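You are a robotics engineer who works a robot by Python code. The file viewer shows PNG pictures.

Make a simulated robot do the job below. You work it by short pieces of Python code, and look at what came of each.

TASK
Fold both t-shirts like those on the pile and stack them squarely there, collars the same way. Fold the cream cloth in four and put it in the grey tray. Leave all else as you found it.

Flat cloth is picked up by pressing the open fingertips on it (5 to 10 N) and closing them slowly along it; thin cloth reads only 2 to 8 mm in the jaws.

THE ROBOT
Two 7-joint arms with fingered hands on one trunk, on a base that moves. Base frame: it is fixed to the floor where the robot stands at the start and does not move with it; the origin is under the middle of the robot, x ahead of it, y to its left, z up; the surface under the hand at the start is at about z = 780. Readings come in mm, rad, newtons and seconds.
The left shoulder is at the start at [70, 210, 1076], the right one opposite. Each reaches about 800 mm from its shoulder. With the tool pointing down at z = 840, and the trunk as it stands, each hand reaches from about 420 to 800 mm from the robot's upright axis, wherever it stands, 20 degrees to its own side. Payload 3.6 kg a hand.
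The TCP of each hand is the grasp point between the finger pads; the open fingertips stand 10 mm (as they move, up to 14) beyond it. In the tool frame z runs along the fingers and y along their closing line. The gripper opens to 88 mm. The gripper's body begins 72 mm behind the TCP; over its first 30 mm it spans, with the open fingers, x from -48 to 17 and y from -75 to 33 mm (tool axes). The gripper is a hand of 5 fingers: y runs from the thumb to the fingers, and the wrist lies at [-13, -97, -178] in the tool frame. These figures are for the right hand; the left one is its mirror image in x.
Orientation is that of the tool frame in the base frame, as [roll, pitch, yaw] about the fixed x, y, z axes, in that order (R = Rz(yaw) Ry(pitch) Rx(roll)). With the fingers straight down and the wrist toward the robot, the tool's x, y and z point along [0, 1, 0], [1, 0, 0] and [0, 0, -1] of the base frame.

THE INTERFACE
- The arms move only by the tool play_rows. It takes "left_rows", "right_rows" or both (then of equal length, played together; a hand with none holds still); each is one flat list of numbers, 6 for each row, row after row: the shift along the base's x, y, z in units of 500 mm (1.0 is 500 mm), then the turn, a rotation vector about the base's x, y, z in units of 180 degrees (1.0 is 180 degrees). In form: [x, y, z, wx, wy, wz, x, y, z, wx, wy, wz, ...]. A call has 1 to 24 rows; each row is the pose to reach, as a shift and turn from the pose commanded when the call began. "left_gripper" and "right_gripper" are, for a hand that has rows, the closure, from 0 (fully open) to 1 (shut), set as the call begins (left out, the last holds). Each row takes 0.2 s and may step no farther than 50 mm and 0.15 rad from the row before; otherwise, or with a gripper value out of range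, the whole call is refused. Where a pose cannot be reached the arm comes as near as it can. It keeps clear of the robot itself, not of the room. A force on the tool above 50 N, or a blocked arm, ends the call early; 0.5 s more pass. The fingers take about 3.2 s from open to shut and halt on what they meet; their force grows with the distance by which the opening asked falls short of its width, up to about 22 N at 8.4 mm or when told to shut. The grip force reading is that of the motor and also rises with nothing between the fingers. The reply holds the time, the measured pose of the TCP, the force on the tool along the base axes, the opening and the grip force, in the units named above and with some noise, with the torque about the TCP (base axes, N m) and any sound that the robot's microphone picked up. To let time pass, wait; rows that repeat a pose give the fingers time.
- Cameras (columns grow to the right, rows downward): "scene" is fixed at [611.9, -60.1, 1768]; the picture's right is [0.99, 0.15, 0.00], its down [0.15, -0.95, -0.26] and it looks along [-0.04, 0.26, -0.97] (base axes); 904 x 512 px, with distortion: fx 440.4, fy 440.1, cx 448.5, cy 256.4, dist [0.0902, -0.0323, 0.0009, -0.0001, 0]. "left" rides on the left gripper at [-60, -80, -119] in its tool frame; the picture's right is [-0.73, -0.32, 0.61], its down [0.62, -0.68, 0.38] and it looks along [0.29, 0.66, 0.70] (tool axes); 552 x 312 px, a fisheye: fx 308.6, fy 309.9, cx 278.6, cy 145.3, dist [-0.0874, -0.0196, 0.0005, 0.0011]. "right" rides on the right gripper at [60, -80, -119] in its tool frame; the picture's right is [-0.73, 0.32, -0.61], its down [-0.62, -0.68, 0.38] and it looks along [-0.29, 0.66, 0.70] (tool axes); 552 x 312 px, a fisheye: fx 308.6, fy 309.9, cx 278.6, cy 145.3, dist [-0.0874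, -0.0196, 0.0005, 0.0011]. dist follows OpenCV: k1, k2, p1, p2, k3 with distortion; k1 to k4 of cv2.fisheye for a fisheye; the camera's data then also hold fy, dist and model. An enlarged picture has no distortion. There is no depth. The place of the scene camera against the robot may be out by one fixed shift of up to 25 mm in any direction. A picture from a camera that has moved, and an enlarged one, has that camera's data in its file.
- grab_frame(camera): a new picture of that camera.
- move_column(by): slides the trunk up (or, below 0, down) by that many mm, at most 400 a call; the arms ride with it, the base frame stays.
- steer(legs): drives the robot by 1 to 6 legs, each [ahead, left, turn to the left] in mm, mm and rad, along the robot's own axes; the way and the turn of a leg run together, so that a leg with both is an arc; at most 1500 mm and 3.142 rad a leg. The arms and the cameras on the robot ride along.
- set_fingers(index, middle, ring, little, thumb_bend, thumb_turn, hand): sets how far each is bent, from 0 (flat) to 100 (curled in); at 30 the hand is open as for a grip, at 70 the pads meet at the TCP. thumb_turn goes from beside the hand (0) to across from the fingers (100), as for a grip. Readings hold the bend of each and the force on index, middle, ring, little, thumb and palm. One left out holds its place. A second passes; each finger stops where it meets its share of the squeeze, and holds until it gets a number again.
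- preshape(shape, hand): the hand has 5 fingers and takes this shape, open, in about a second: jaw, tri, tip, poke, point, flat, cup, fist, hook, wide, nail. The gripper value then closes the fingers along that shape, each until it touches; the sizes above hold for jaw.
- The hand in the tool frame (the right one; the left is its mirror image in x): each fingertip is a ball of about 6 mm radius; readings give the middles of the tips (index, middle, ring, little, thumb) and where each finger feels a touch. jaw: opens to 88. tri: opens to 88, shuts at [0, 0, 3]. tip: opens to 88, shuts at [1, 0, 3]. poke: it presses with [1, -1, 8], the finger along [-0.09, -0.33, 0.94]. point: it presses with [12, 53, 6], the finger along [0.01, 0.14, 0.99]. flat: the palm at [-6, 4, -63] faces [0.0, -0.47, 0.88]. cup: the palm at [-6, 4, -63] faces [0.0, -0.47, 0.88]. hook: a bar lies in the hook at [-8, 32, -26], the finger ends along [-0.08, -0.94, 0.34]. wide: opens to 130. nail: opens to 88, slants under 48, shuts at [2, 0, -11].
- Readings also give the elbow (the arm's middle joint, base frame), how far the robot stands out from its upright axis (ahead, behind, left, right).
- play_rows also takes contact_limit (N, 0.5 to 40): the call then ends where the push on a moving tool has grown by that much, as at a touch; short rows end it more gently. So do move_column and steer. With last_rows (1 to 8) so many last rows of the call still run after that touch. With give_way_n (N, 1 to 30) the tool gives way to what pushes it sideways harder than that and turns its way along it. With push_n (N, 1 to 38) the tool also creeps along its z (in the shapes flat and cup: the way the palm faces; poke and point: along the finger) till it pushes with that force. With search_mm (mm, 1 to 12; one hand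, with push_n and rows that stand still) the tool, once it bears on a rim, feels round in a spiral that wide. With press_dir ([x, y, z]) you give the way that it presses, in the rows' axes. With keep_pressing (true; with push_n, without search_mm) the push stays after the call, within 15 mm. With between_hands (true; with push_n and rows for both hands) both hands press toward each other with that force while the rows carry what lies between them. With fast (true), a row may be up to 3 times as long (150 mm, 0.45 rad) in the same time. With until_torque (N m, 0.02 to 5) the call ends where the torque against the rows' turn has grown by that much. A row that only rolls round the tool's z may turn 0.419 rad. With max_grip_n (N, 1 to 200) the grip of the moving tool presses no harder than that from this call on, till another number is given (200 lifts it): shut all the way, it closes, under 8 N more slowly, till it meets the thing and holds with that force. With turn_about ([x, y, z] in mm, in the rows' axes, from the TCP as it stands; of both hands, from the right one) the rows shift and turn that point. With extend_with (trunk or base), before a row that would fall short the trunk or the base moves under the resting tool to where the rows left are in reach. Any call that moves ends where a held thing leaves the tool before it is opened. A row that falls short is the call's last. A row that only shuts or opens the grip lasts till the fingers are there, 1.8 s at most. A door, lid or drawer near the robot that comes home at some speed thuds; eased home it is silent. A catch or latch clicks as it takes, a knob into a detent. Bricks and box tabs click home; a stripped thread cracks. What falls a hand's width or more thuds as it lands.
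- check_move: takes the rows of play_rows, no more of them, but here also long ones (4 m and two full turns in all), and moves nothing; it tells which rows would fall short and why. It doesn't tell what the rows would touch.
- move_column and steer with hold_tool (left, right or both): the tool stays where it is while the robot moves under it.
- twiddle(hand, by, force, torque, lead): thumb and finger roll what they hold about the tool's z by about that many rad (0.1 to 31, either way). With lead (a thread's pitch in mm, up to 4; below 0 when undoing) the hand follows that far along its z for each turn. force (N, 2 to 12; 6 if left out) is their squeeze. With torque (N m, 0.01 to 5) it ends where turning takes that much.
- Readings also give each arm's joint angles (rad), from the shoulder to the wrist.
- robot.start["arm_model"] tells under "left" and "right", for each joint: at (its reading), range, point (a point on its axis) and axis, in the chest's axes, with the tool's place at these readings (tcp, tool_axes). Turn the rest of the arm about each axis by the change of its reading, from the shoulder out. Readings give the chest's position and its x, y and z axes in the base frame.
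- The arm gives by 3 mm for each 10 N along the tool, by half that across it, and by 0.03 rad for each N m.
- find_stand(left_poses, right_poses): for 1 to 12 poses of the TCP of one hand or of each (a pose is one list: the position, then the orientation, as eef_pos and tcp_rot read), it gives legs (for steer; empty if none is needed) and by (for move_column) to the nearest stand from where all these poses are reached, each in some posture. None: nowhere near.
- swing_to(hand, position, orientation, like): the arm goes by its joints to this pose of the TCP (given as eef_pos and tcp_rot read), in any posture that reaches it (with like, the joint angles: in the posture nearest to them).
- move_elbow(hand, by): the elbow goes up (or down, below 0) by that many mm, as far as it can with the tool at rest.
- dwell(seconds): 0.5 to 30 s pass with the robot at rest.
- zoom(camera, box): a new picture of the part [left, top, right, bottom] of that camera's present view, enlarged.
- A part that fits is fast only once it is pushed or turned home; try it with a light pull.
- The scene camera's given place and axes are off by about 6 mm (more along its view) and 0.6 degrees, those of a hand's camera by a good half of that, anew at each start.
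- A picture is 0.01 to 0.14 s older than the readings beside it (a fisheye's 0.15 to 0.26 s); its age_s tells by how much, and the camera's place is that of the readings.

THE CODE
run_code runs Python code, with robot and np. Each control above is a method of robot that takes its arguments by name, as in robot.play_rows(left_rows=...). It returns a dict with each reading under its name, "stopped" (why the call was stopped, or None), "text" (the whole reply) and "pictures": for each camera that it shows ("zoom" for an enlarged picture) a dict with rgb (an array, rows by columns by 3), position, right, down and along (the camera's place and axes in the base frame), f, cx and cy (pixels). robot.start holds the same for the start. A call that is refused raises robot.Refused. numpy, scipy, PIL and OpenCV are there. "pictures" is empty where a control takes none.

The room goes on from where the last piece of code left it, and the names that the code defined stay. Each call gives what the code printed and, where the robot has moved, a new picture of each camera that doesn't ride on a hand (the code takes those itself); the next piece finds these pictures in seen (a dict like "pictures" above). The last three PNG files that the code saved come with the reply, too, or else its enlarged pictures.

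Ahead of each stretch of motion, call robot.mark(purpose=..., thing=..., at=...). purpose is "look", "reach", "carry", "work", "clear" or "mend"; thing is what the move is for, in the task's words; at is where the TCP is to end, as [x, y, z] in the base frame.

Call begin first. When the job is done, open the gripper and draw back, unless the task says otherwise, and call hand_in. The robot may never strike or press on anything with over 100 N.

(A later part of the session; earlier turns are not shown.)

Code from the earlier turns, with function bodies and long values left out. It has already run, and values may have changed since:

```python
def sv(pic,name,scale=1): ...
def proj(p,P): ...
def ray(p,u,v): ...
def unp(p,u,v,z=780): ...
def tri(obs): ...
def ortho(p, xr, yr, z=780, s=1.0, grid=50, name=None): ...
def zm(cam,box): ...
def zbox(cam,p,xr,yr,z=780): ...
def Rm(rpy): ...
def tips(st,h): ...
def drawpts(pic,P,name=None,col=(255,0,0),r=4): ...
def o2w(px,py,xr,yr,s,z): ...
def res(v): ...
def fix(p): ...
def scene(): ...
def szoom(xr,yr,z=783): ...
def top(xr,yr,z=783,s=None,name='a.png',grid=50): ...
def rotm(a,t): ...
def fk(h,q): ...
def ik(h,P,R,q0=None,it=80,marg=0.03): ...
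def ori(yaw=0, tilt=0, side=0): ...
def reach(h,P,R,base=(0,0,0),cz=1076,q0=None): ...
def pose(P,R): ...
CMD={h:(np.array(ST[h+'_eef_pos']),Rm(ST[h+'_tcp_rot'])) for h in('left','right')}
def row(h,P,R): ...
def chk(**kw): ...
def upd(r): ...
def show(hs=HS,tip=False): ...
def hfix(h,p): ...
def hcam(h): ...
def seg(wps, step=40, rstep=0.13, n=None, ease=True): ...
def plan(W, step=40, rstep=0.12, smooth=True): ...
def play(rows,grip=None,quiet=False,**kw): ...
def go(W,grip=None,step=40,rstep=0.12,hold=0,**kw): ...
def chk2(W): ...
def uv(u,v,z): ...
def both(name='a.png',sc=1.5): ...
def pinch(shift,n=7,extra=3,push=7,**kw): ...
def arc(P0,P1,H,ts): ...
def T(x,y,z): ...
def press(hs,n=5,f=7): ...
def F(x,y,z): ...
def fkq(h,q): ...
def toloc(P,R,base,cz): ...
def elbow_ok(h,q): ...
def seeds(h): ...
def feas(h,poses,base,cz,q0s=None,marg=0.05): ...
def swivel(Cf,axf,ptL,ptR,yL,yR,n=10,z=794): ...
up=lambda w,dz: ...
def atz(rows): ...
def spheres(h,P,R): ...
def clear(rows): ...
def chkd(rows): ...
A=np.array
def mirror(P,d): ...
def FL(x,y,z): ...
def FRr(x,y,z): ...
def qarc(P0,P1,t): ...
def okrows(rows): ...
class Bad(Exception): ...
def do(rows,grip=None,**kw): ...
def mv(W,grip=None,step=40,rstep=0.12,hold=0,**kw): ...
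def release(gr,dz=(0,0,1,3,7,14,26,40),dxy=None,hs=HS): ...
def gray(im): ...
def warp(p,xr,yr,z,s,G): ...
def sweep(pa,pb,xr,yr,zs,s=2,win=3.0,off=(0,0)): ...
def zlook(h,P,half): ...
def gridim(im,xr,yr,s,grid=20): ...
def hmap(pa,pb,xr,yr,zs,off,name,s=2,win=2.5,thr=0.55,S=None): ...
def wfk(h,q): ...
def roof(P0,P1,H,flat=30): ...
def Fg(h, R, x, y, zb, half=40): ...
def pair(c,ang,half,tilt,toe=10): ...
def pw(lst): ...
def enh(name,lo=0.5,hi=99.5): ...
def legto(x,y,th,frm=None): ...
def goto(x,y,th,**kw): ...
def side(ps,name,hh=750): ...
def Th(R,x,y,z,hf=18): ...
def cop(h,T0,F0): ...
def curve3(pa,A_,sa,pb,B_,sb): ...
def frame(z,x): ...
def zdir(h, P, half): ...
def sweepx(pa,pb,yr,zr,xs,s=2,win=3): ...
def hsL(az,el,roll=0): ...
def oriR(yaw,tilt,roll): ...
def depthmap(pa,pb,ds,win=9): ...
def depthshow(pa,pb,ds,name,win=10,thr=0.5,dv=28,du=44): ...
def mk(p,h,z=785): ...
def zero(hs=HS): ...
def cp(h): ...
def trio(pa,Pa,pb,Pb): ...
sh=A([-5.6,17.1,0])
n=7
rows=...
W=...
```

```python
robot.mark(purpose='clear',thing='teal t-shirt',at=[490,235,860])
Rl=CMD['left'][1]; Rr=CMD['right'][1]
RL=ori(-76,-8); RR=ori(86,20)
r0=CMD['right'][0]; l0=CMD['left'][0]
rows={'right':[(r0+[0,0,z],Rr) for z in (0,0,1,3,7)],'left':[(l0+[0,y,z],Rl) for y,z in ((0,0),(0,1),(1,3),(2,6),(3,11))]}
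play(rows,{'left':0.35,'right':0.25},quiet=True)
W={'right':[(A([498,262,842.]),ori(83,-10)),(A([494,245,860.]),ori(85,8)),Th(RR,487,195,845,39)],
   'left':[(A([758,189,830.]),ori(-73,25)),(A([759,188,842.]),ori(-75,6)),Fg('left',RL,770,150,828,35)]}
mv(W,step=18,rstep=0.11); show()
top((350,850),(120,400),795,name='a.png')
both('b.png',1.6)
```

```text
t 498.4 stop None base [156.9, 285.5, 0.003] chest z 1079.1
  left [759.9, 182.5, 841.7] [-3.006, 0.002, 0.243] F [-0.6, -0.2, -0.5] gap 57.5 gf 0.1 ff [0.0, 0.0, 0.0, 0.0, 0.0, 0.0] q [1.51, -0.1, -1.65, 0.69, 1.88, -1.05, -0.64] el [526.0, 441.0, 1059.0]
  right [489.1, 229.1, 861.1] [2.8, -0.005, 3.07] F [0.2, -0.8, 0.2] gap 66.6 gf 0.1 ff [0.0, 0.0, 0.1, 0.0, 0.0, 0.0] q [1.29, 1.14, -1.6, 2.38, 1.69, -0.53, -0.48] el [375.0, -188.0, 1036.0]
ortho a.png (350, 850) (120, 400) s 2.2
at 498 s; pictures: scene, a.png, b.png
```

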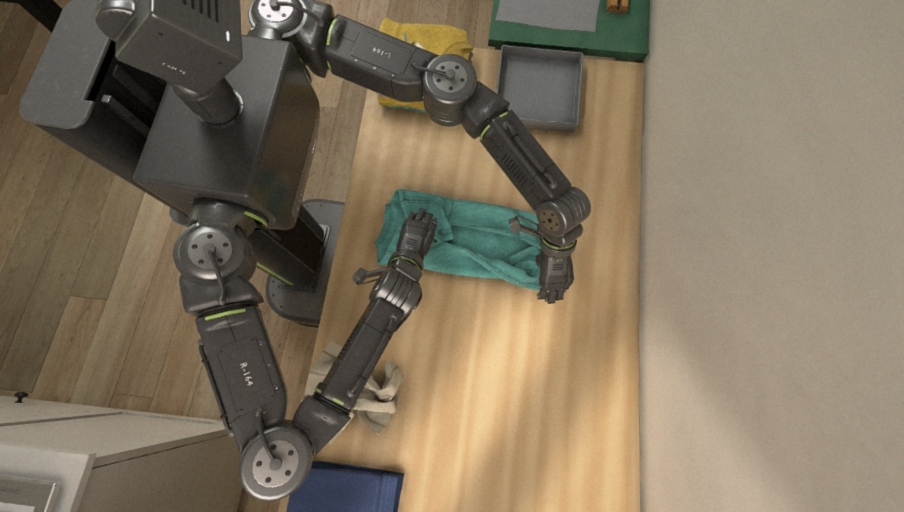

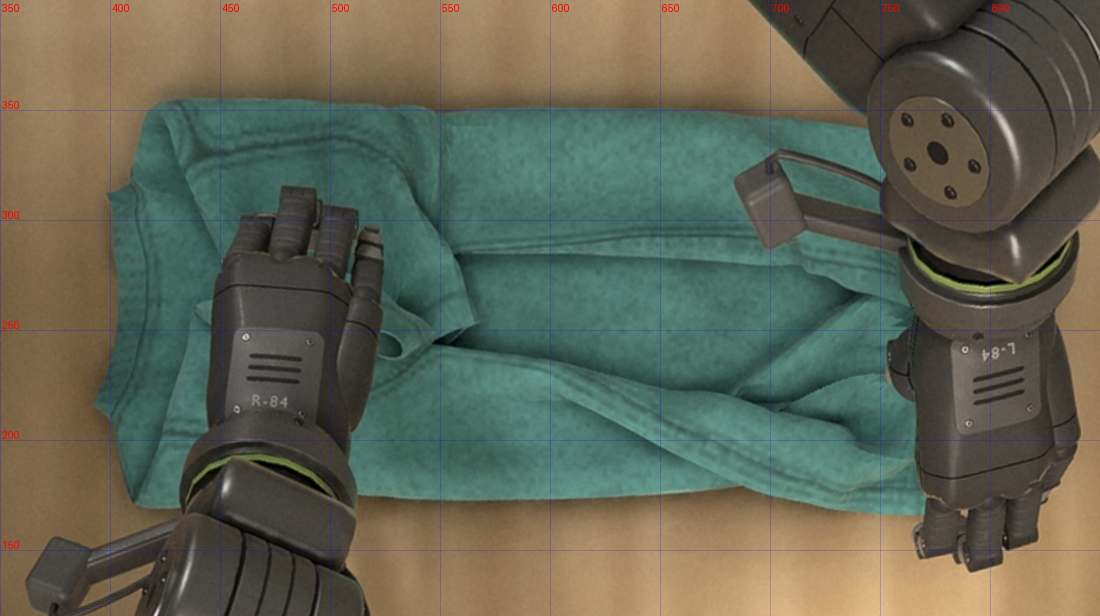

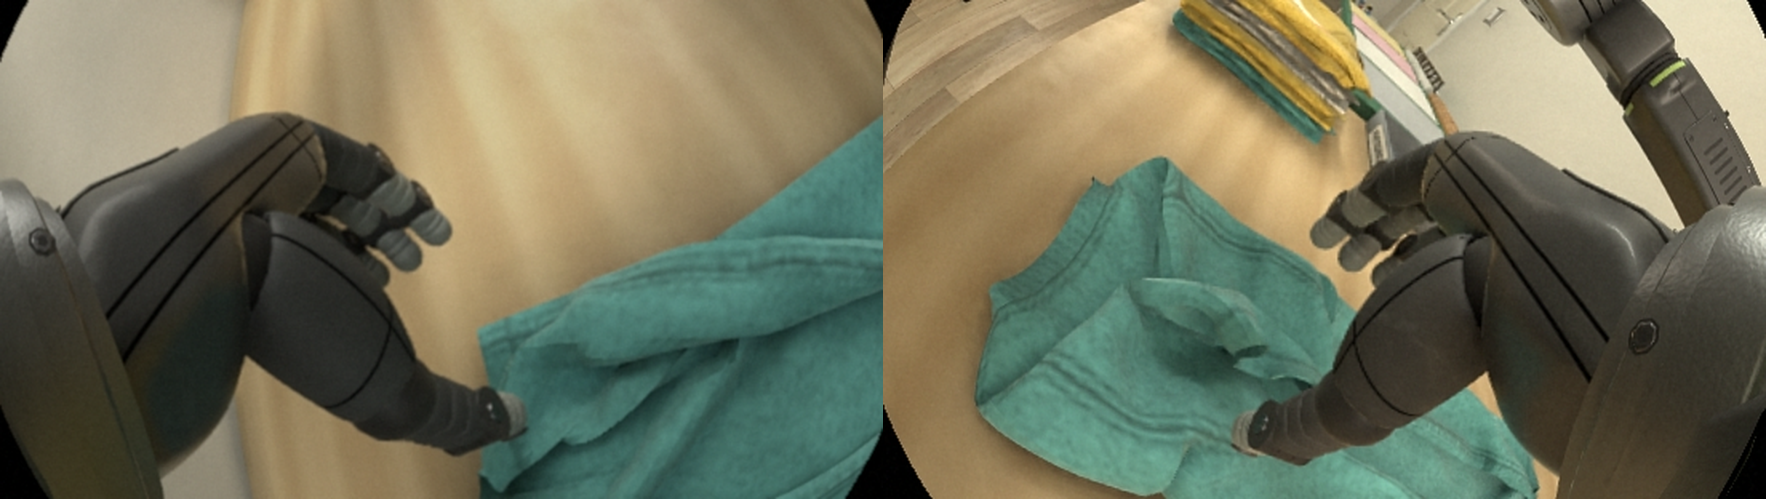

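```python
L=hcam('left'); Rr=hcam('right')
pl=zlook('left',[745,200,795],130); pr=zlook('right',[480,250,815],80)
side([pl,pr],'a.png',700); enh('a.png')
ortho(L,(650,830),(120,300),795,5,25,'b.png')
ortho(Rr,(390,570),(160,340),815,5,25,'c.png')
```

```text
at 498 s; pictures: a.png, b.png, c.png
```

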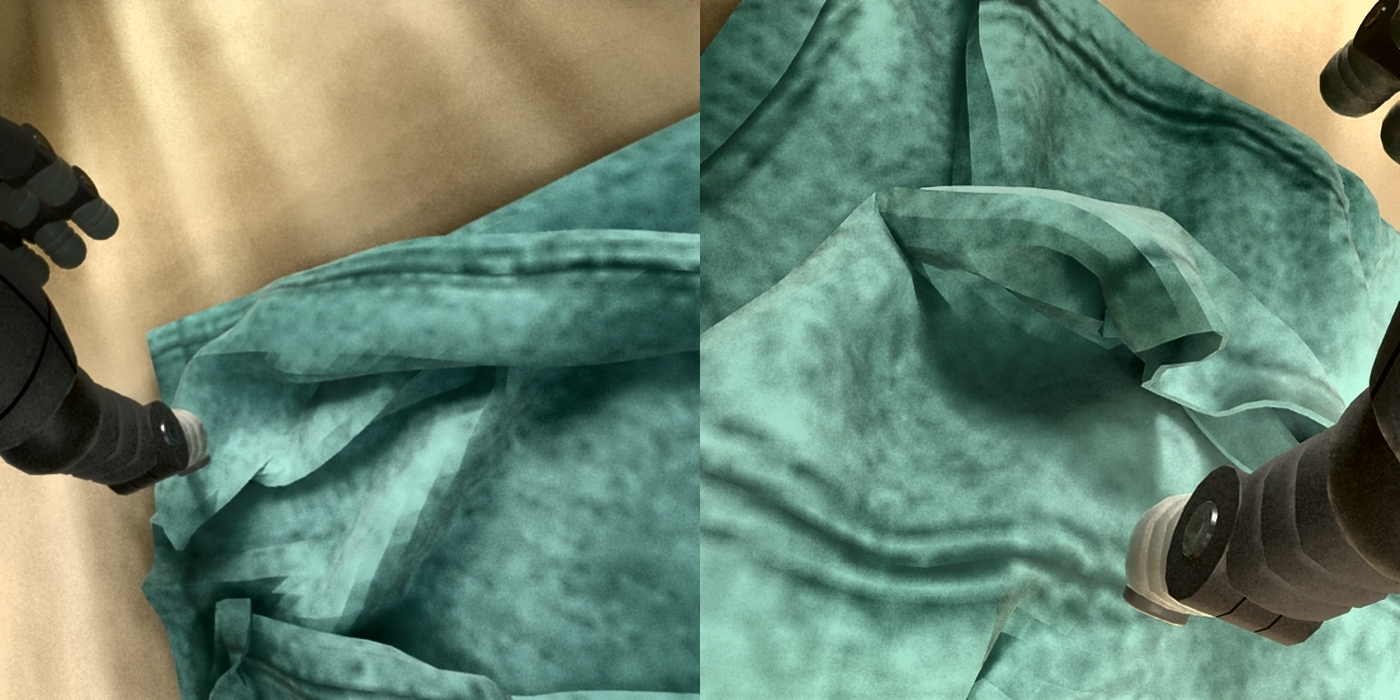

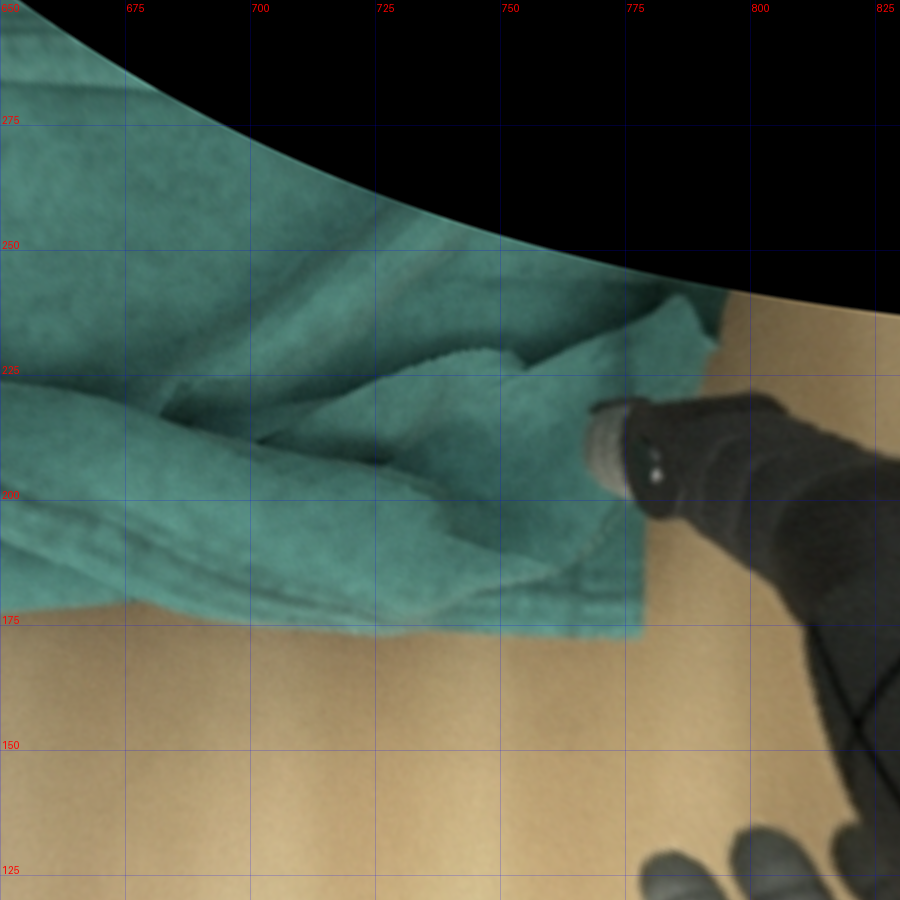

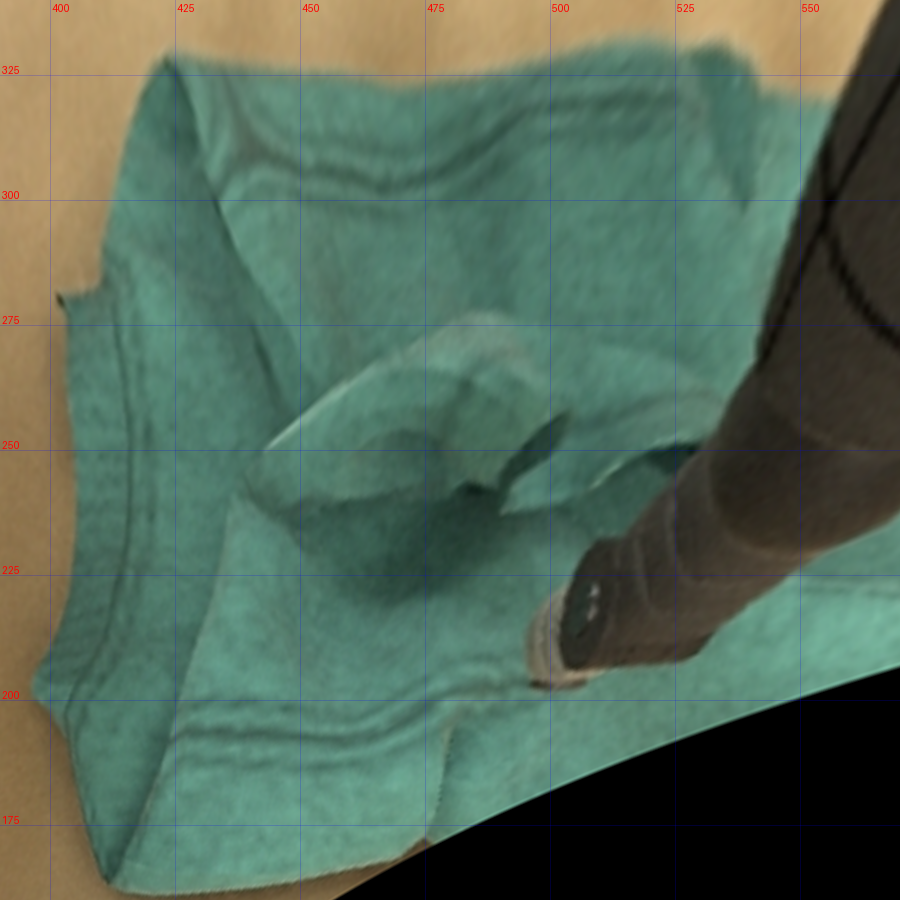

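```python
robot.mark(purpose='mend',thing='teal t-shirt, right cuff and hem corner',at=[738,225,805])
RR=ori(82,20); RL=ori(-78,-24)
W={'right':[Th(RR,483,203,822,39),Th(RR,486,222,817,39),Th(RR,494,265,817,39),Th(RR,503,308,815,39),Th(RR,505,322,830,39),Th(ori(82,16),495,315,870,39)],
   'left':[Fg('left',ori(-77,-18),750,149,805,35),Fg('left',RL,744,150,788,35),Fg('left',RL,743,157,783,35),Fg('left',RL,742,172,783,35),Fg('left',RL,742,184,784.5,35),Fg('left',RL,742,191,787,35)]}
rows=plan(W,14,0.07); chkd(rows)
do(rows); show(tip=True)
top((350,850),(120,400),795,name='a.png')
pl=zlook('left',[742,195,795],100); side([pl],'b.png',700)
```

```text
every row is in reach
rows 15 clear (np.float64(98.8), 10)
t 502.3 stop None base [157.0, 285.5, 0.003] chest z 1079.2
  left [732.8, 220.9, 810.2] [-2.723, -0.002, 0.207] F [-1.1, 0.0, -0.4] gap 57.5 gf 0.0 ff [0.0, 0.1, 0.0, 0.1, 0.1, 0.0] q [1.47, -0.11, -1.64, 0.73, 1.66, -1.26, -0.54] el [524.0, 437.0, 1047.0]
    tips [[733.9, 189.7, 794.0], [749.0, 193.4, 792.9], [761.8, 194.6, 796.1], [774.6, 193.2, 805.1], [726.3, 253.6, 822.0]]
  right [500.4, 351.9, 884.1] [2.857, -0.002, 2.999] F [0.9, -1.0, 0.2] gap 66.6 gf 0.0 ff [0.0, 0.1, 0.1, 0.0, 0.0, 0.1] q [1.3, 0.65, -1.49, 2.29, 1.11, -0.74, 0.3] el [479.0, -83.0, 1012.0]
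    tips [[500.7, 390.3, 891.2], [514.6, 388.2, 892.4], [530.0, 385.2, 893.8], [540.9, 380.7, 906.0], [494.3, 314.6, 870.0]]
ortho a.png (350, 850) (120, 400) s 2.2
at 502 s; pictures: scene, a.png, b.png
```

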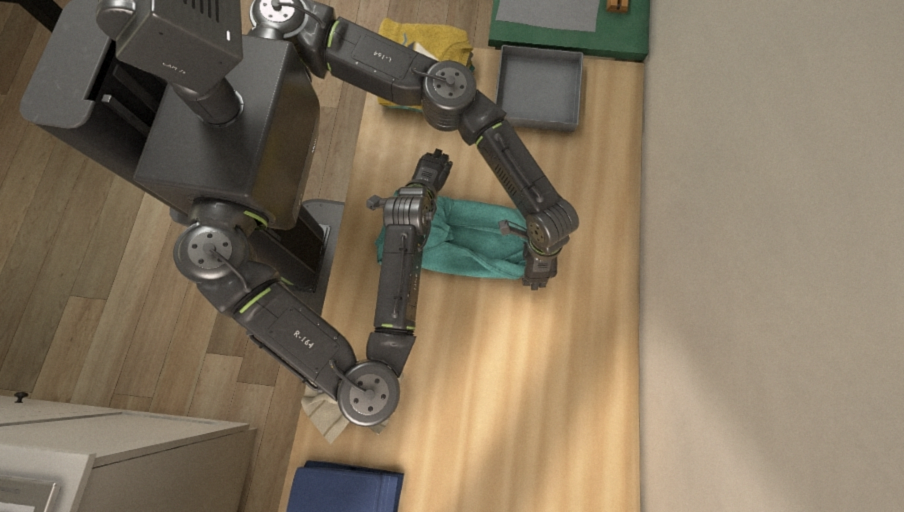

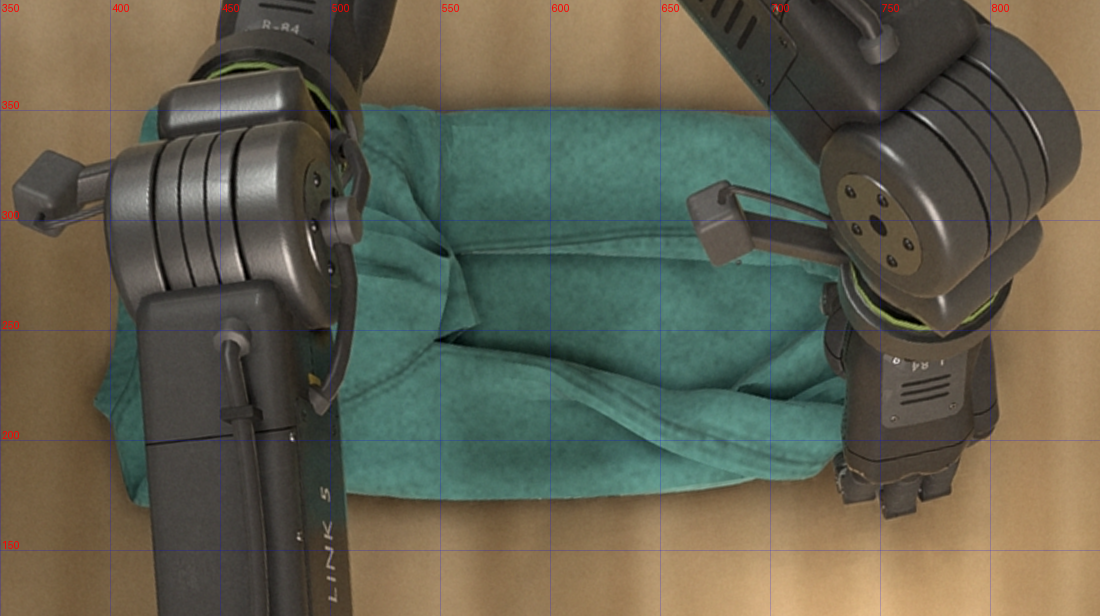

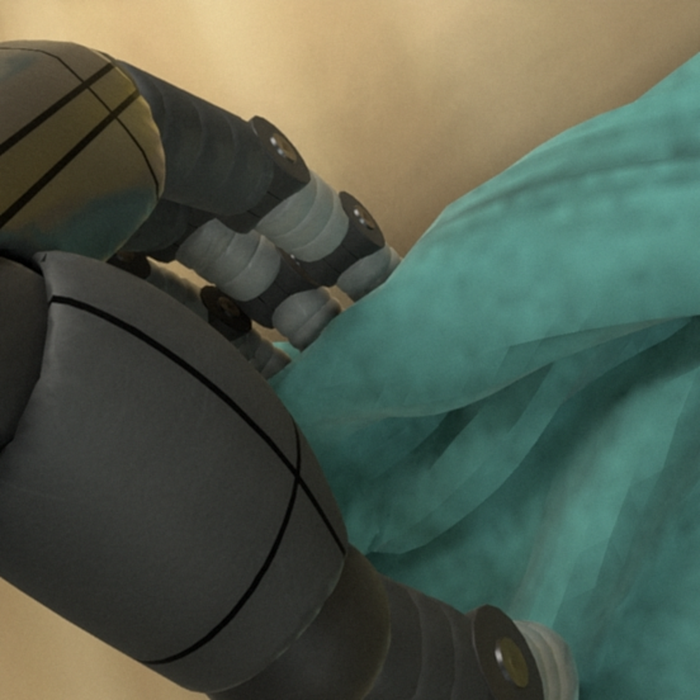

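```python
RL=CMD['left'][1]; p0=CMD['left'][0]; d=RL@A([0,27,0.])+A([0,2,5.]); n=10
rows={'left':[(p0+d*min(1,(i+1)/n),RL) for i in range(n+3)]}
play(rows,{'left':1},quiet=True); show(['left'],tip=True)
p1=CMD['left'][0]
mv({'left':[(p1+[0,-10,14],ori(-78,-18)),(p1+[0,-24,32],ori(-78,-8))]},step=9,rstep=0.06); show(['left'])
top((350,850),(120,400),795,name='a.png')
pl=zlook('left',[742,195,805],130); side([pl],'b.png',700)
```

```text
t 505.5 stop None base [157.0, 285.5, 0.003] chest z 1079.2
  left [738.7, 198.7, 804.3] [-2.723, -0.002, 0.207] F [-0.7, 0.5, -0.8] gap 0.0 gf 22.0 ff [0.0, 0.0, 0.0, 0.0, 0.1, 0.1] q [1.45, -0.27, -1.61, 0.46, 1.66, -1.27, -0.66] el [510.0, 390.0, 1042.0]
    tips [[733.8, 197.1, 800.7], [745.7, 200.5, 801.6], [760.7, 205.2, 805.2], [781.2, 173.3, 798.9], [736.4, 209.3, 806.7]]
t 507.1 stop None base [157.0, 285.5, 0.003] chest z 1078.6
  left [737.6, 175.0, 835.8] [-2.998, 0.002, 0.206] F [-1.1, -0.3, -0.2] gap 0.0 gf 21.7 ff [0.1, 0.1, 0.1, 0.0, 0.0, 0.1] q [1.47, -0.05, -1.56, 0.84, 1.73, -1.07, -0.55] el [528.0, 455.0, 1047.0]
ortho a.png (350, 850) (120, 400) s 2.2
at 507 s; pictures: scene, a.png, b.png
```

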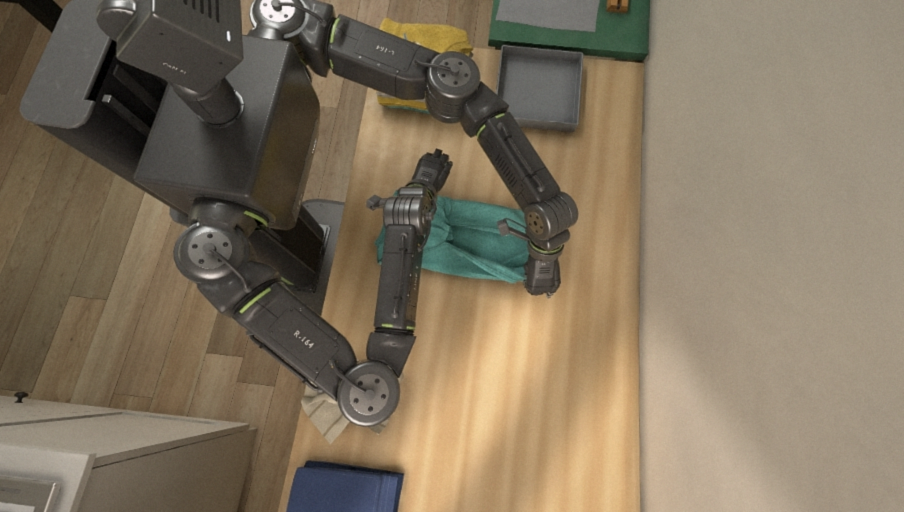

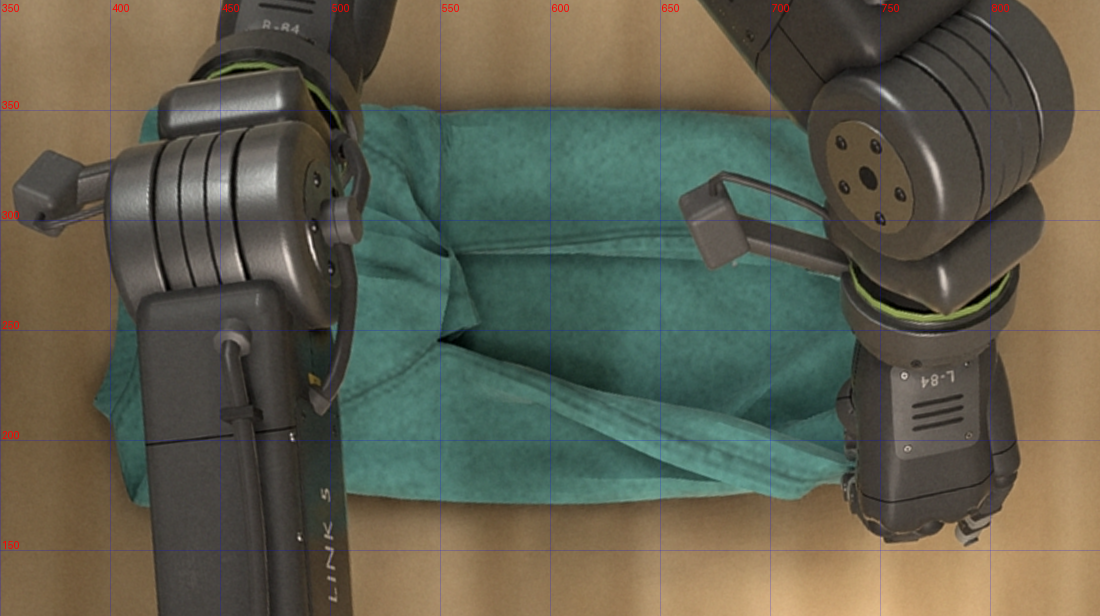

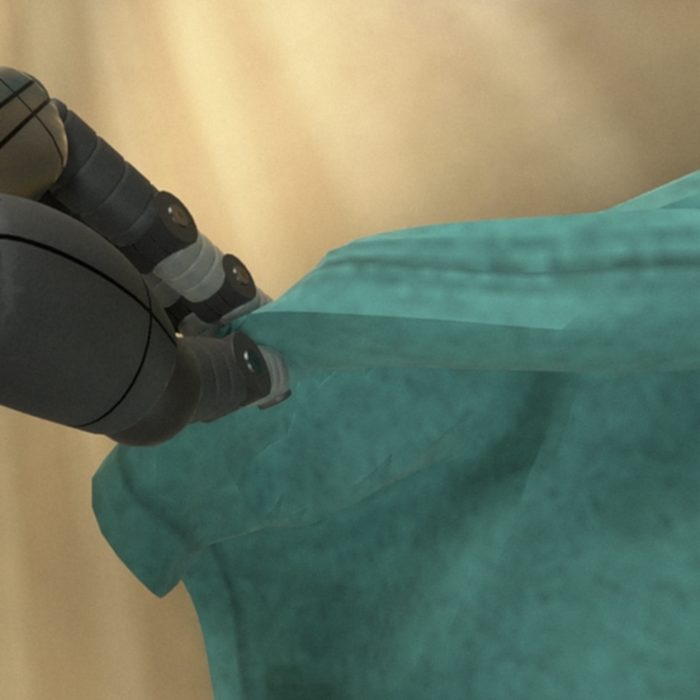

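```python
mv({'left':[(A([738,163,846.]),ori(-80,-2)),(A([738,158,856.]),ori(-80,6))]},step=9,rstep=0.06); show(['left'])
top((550,850),(120,400),795,name='a.png')
pl=zlook('left',[752,205,805],150); side([pl],'b.png',800); enh('b.png')
```

```text
t 508.9 stop None base [157.0, 285.5, 0.003] chest z 1078.6
  left [738.6, 158.6, 857.1] [3.035, 0.003, 0.181] F [-0.6, -0.7, -0.5] gap 0.0 gf 21.9 ff [0.0, 0.0, 0.0, 0.1, 0.0, 0.0] q [1.4, 0.06, -1.44, 0.99, 1.76, -0.92, -0.61] el [528.0, 489.0, 1030.0]
ortho a.png (550, 850) (120, 400) s 3.571
at 510 s; pictures: scene, a.png, b.png
```

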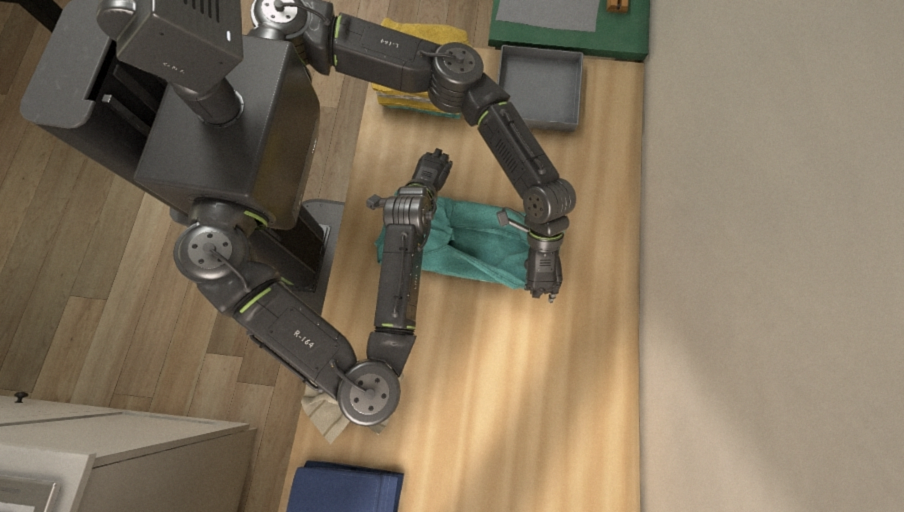

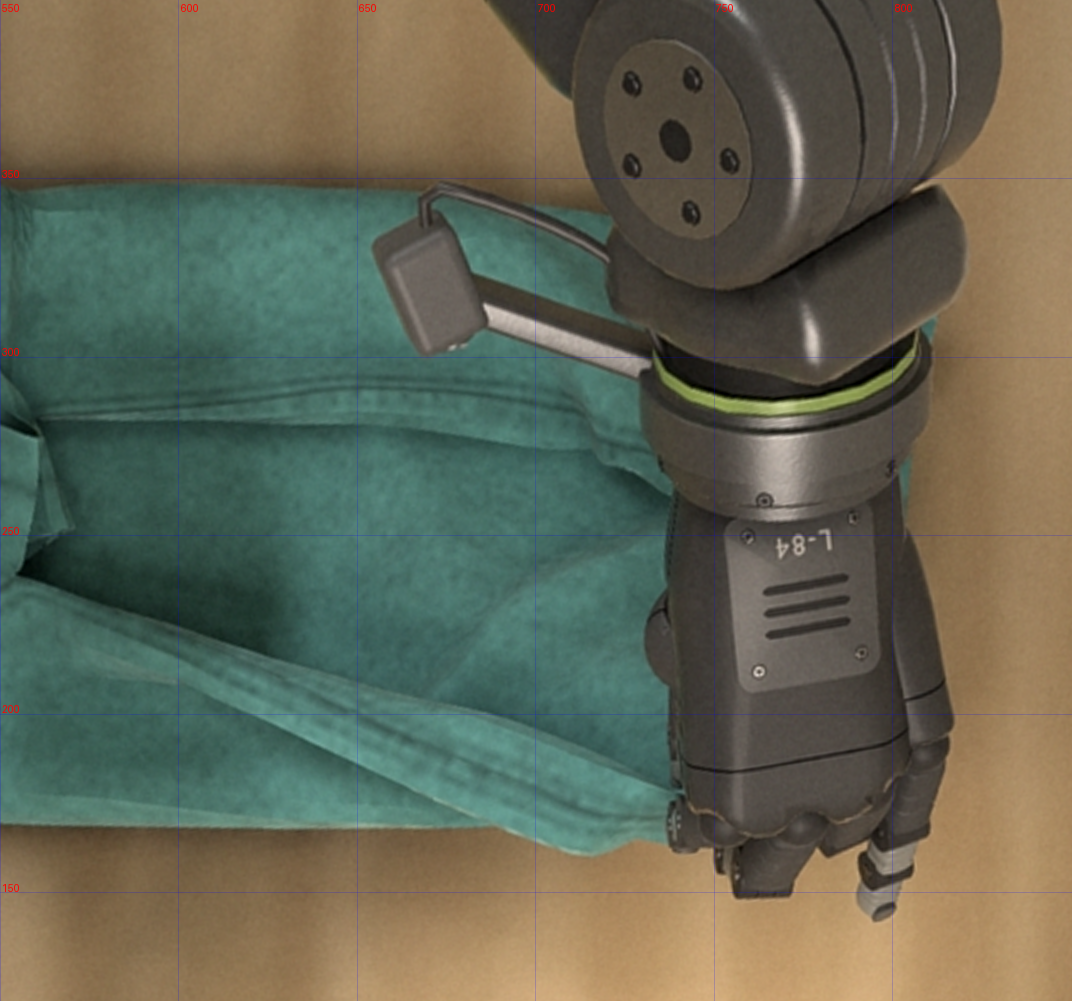

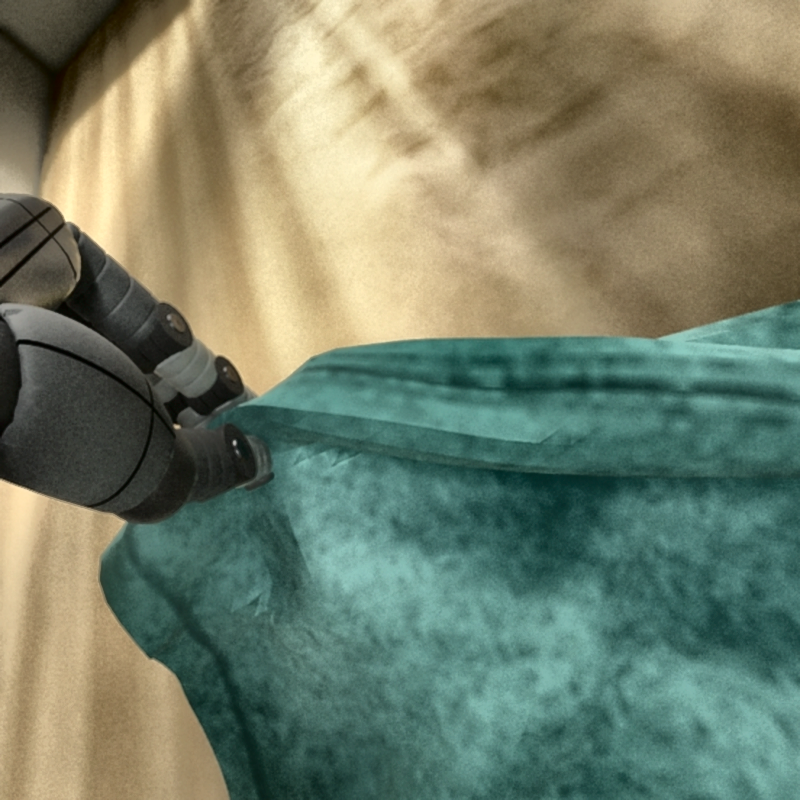

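```python
robot.mark(purpose='work',thing='teal t-shirt, right side fold',at=[738,200,803])
mv({'left':[(A([738,148,834.]),ori(-80,10)),(A([738,145,815.]),ori(-80,17)),(A([738,157,817.]),ori(-80,27)),(A([738,176,820.]),ori(-80,36)),(A([738,193,814.]),ori(-80,41)),(A([738,202,804.]),ori(-80,42))]},step=9,rstep=0.06); show(['left'])
top((550,850),(120,400),795,name='a.png')
pl=zlook('left',[742,195,800],150); side([pl],'b.png',800); enh('b.png')
```

```text
t 512.9 stop None base [157.0, 285.4, 0.003] chest z 1078.2
  left [737.6, 201.7, 802.8] [2.407, -0.001, 0.176] F [0.4, -1.7, -0.3] gap 0.0 gf 21.9 ff [0.0, 0.0, 0.1, 0.1, 0.1, 0.0] q [0.87, 0.24, -0.97, 1.09, 2.12, -0.77, -1.4] el [468.0, 549.0, 896.0]
ortho a.png (550, 850) (120, 400) s 3.571
at 513 s; pictures: scene, a.png, b.png
```

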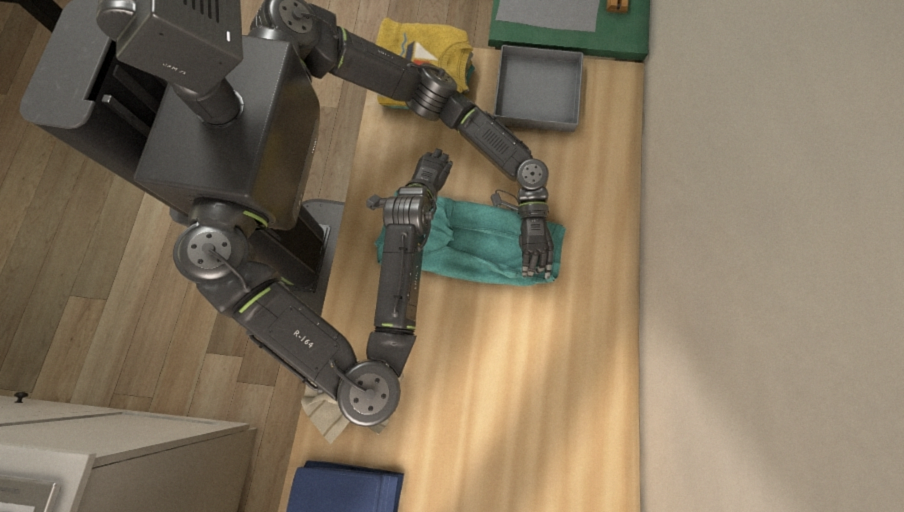

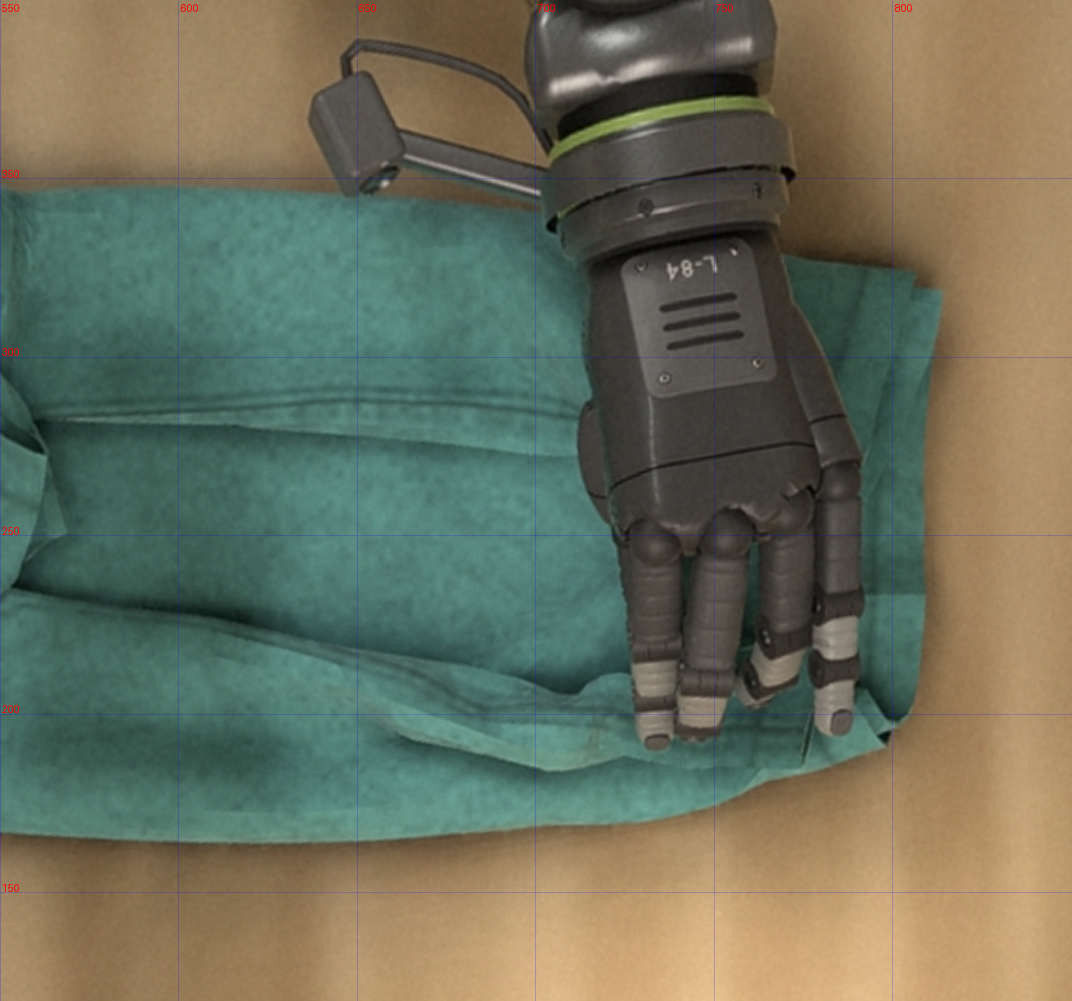

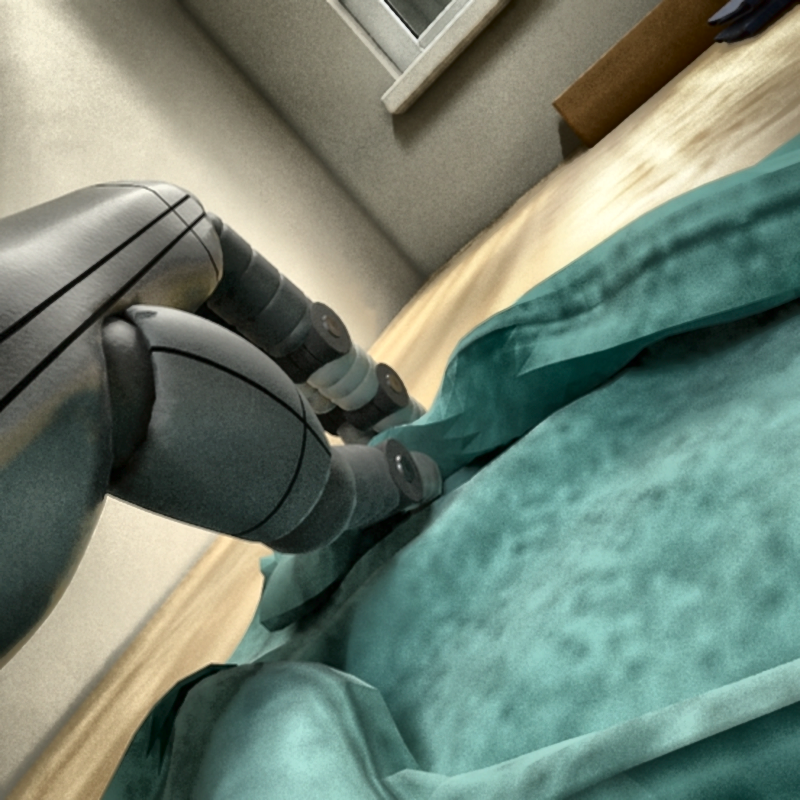

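```python
Rl=CMD['left'][1]; l0=CMD['left'][0]; RL=ori(-78,-10)
play({'left':[(l0+[0,y,z],Rl) for y,z in ((0,0),(0,1),(1,3),(2,7),(3,13))]},{'left':0.35},quiet=True)
W={'left':[(A([742,203,832.]),ori(-80,28)),(A([748,196,842.]),ori(-79,6)),Fg('left',RL,757,163,820,35),Fg('left',RL,758,166,801,35),Fg('left',RL,758,190,798,35),Fg('left',RL,758,215,796,35),Fg('left',RL,758,232,795,35),Fg('left',RL,757,236,812,35),Fg('left',ori(-76,-5),750,238,860,35)]}
W['right']=[(A([500,352,884.])+(A([470,150,930.])-A([500,352,884.]))*(i+1)/9,ori(82-(i+1)*2,16-(i+1)*1.5)) for i in range(9)]
mv(W,step=16,rstep=0.11); show()
top((300,850),(100,780),800,name='a.png')
both('b.png',1.6)
```

```text
right hand would fall short: row 12, 13, 14, 15, 16, 17, 18, 19 (row 12: joint 4 at its end (1 is at the shoulder); short by 16.0 mm and 0.035 rad; the last pose is in reach with the trunk moved by -100.0 mm; with extend_with the robot looks for a place from which the rows are in reach)
Traceback (most recent call last):
  File "code194", line 5, in <module>
    mv(W,step=16,rstep=0.11); show()
    ~~^^^^^^^^^^^^^^^^^^^^^^
  File "code52", line 18, in mv
    return do(rows,grip,**kw)
  File "code52", line 11, in do
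    if not okrows(rows): raise Bad('not played')
                         ^^^^^^^^^^^^^^^^^^^^^^^
Bad: not played
at 516 s; pictures: scene
```

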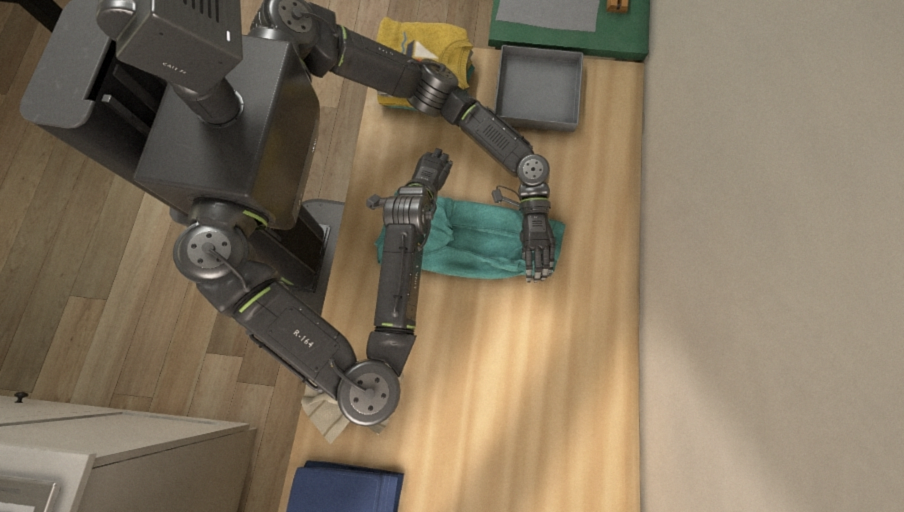

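```python
W['right']=[(A([500,352,884.])+(A([560,70,900.])-A([500,352,884.]))*(i+1)/9,ori(82-(i+1)*2.5,16-(i+1)*1.2)) for i in range(9)]
mv(W,step=16,rstep=0.11); show()
top((300,850),(100,780),800,name='a.png')
both('b.png',1.6)
```

```text
t 520.9 stop None base [157.0, 285.5, 0.003] chest z 1078.1
  left [739.1, 270.8, 872.3] [-3.056, 0.004, 0.241] F [-0.5, -0.3, -1.1] gap 58.2 gf 0.1 ff [0.0, 0.0, 0.1, 0.0, 0.0, 0.1] q [1.49, 0.3, -1.5, 1.2, 1.74, -1.08, -0.5] el [525.0, 563.0, 1057.0]
  right [560.2, 69.7, 900.2] [3.051, -0.002, 2.611] F [0.5, 0.1, 0.5] gap 66.6 gf 0.1 ff [0.0, 0.0, 0.1, 0.0, 0.0, 0.0] q [1.37, 1.46, -1.39, 2.26, 1.75, -0.86, -0.31] el [289.0, -222.9, 1071.0]
ortho a.png (300, 850) (100, 780) s 1.471
at 521 s; pictures: scene, a.png, b.png
```

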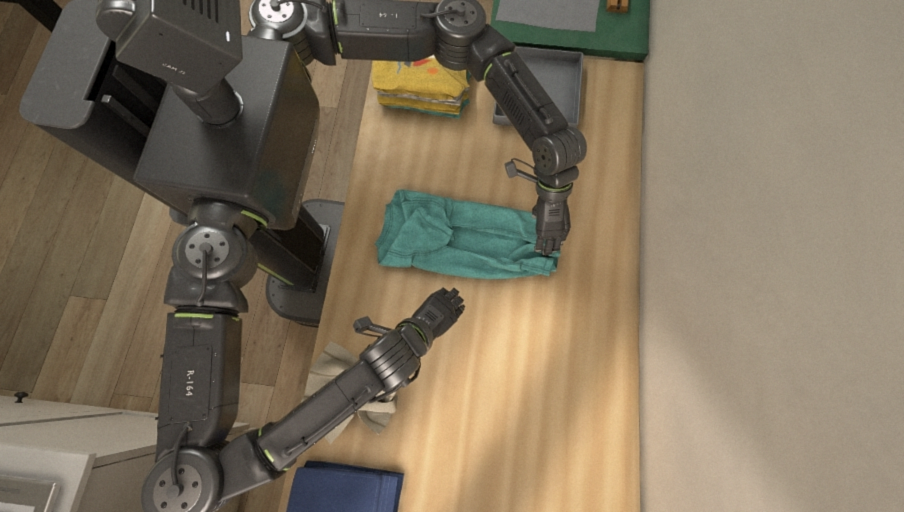

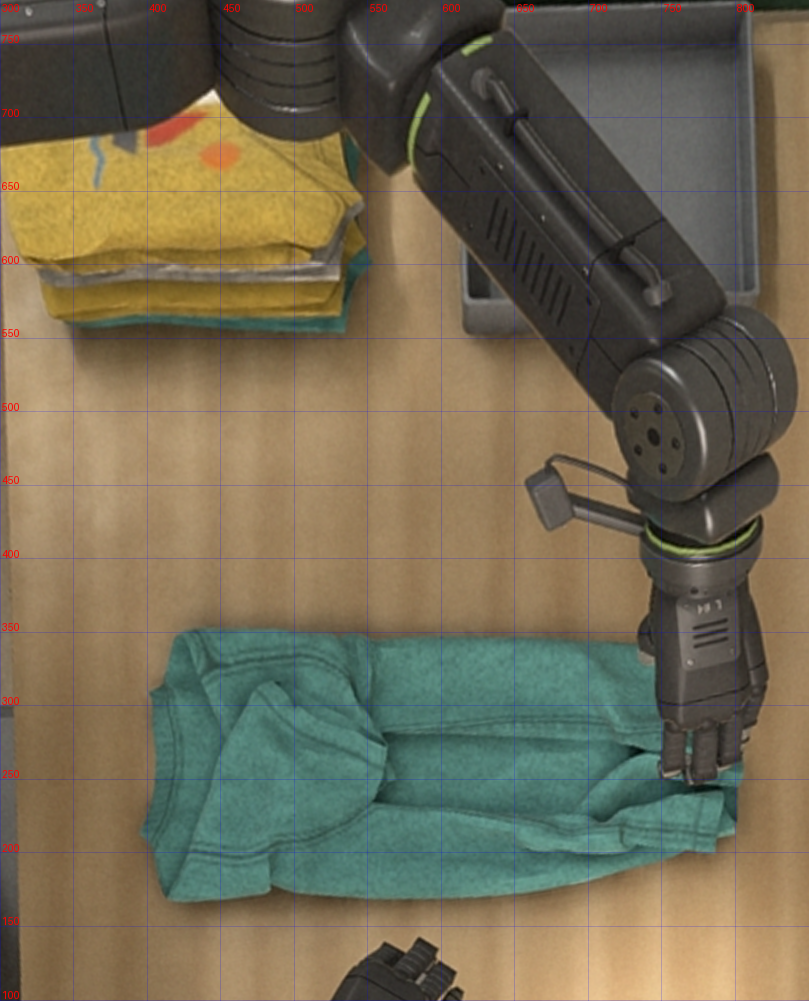

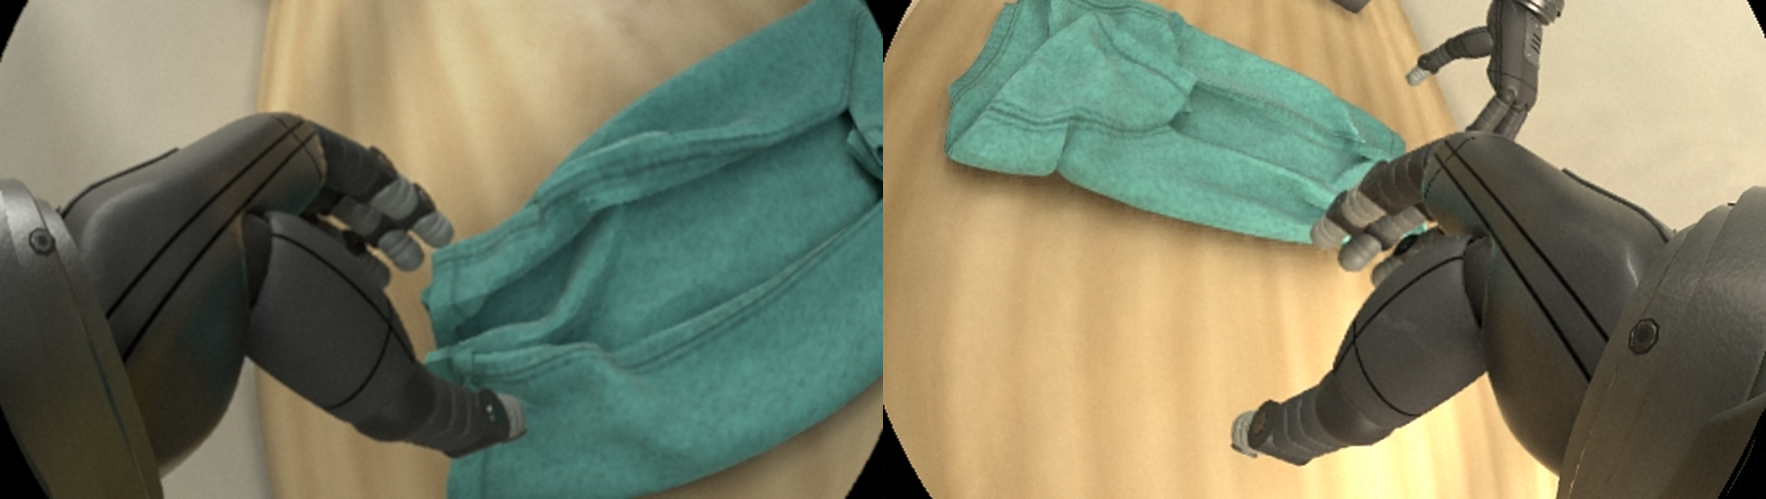

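```python
top((370,850),(130,390),797,name='a.png')
pl=zlook('left',[760,240,800],130); pr=zlook('right',[700,220,800],70)
side([pl,pr],'b.png',700); enh('b.png')
top((290,590),(530,790),860,name='c.png')
```

```text
ortho a.png (370, 850) (130, 390) s 2.292
ortho c.png (290, 590) (530, 790) s 3.667
at 521 s; pictures: a.png, b.png, c.png
```

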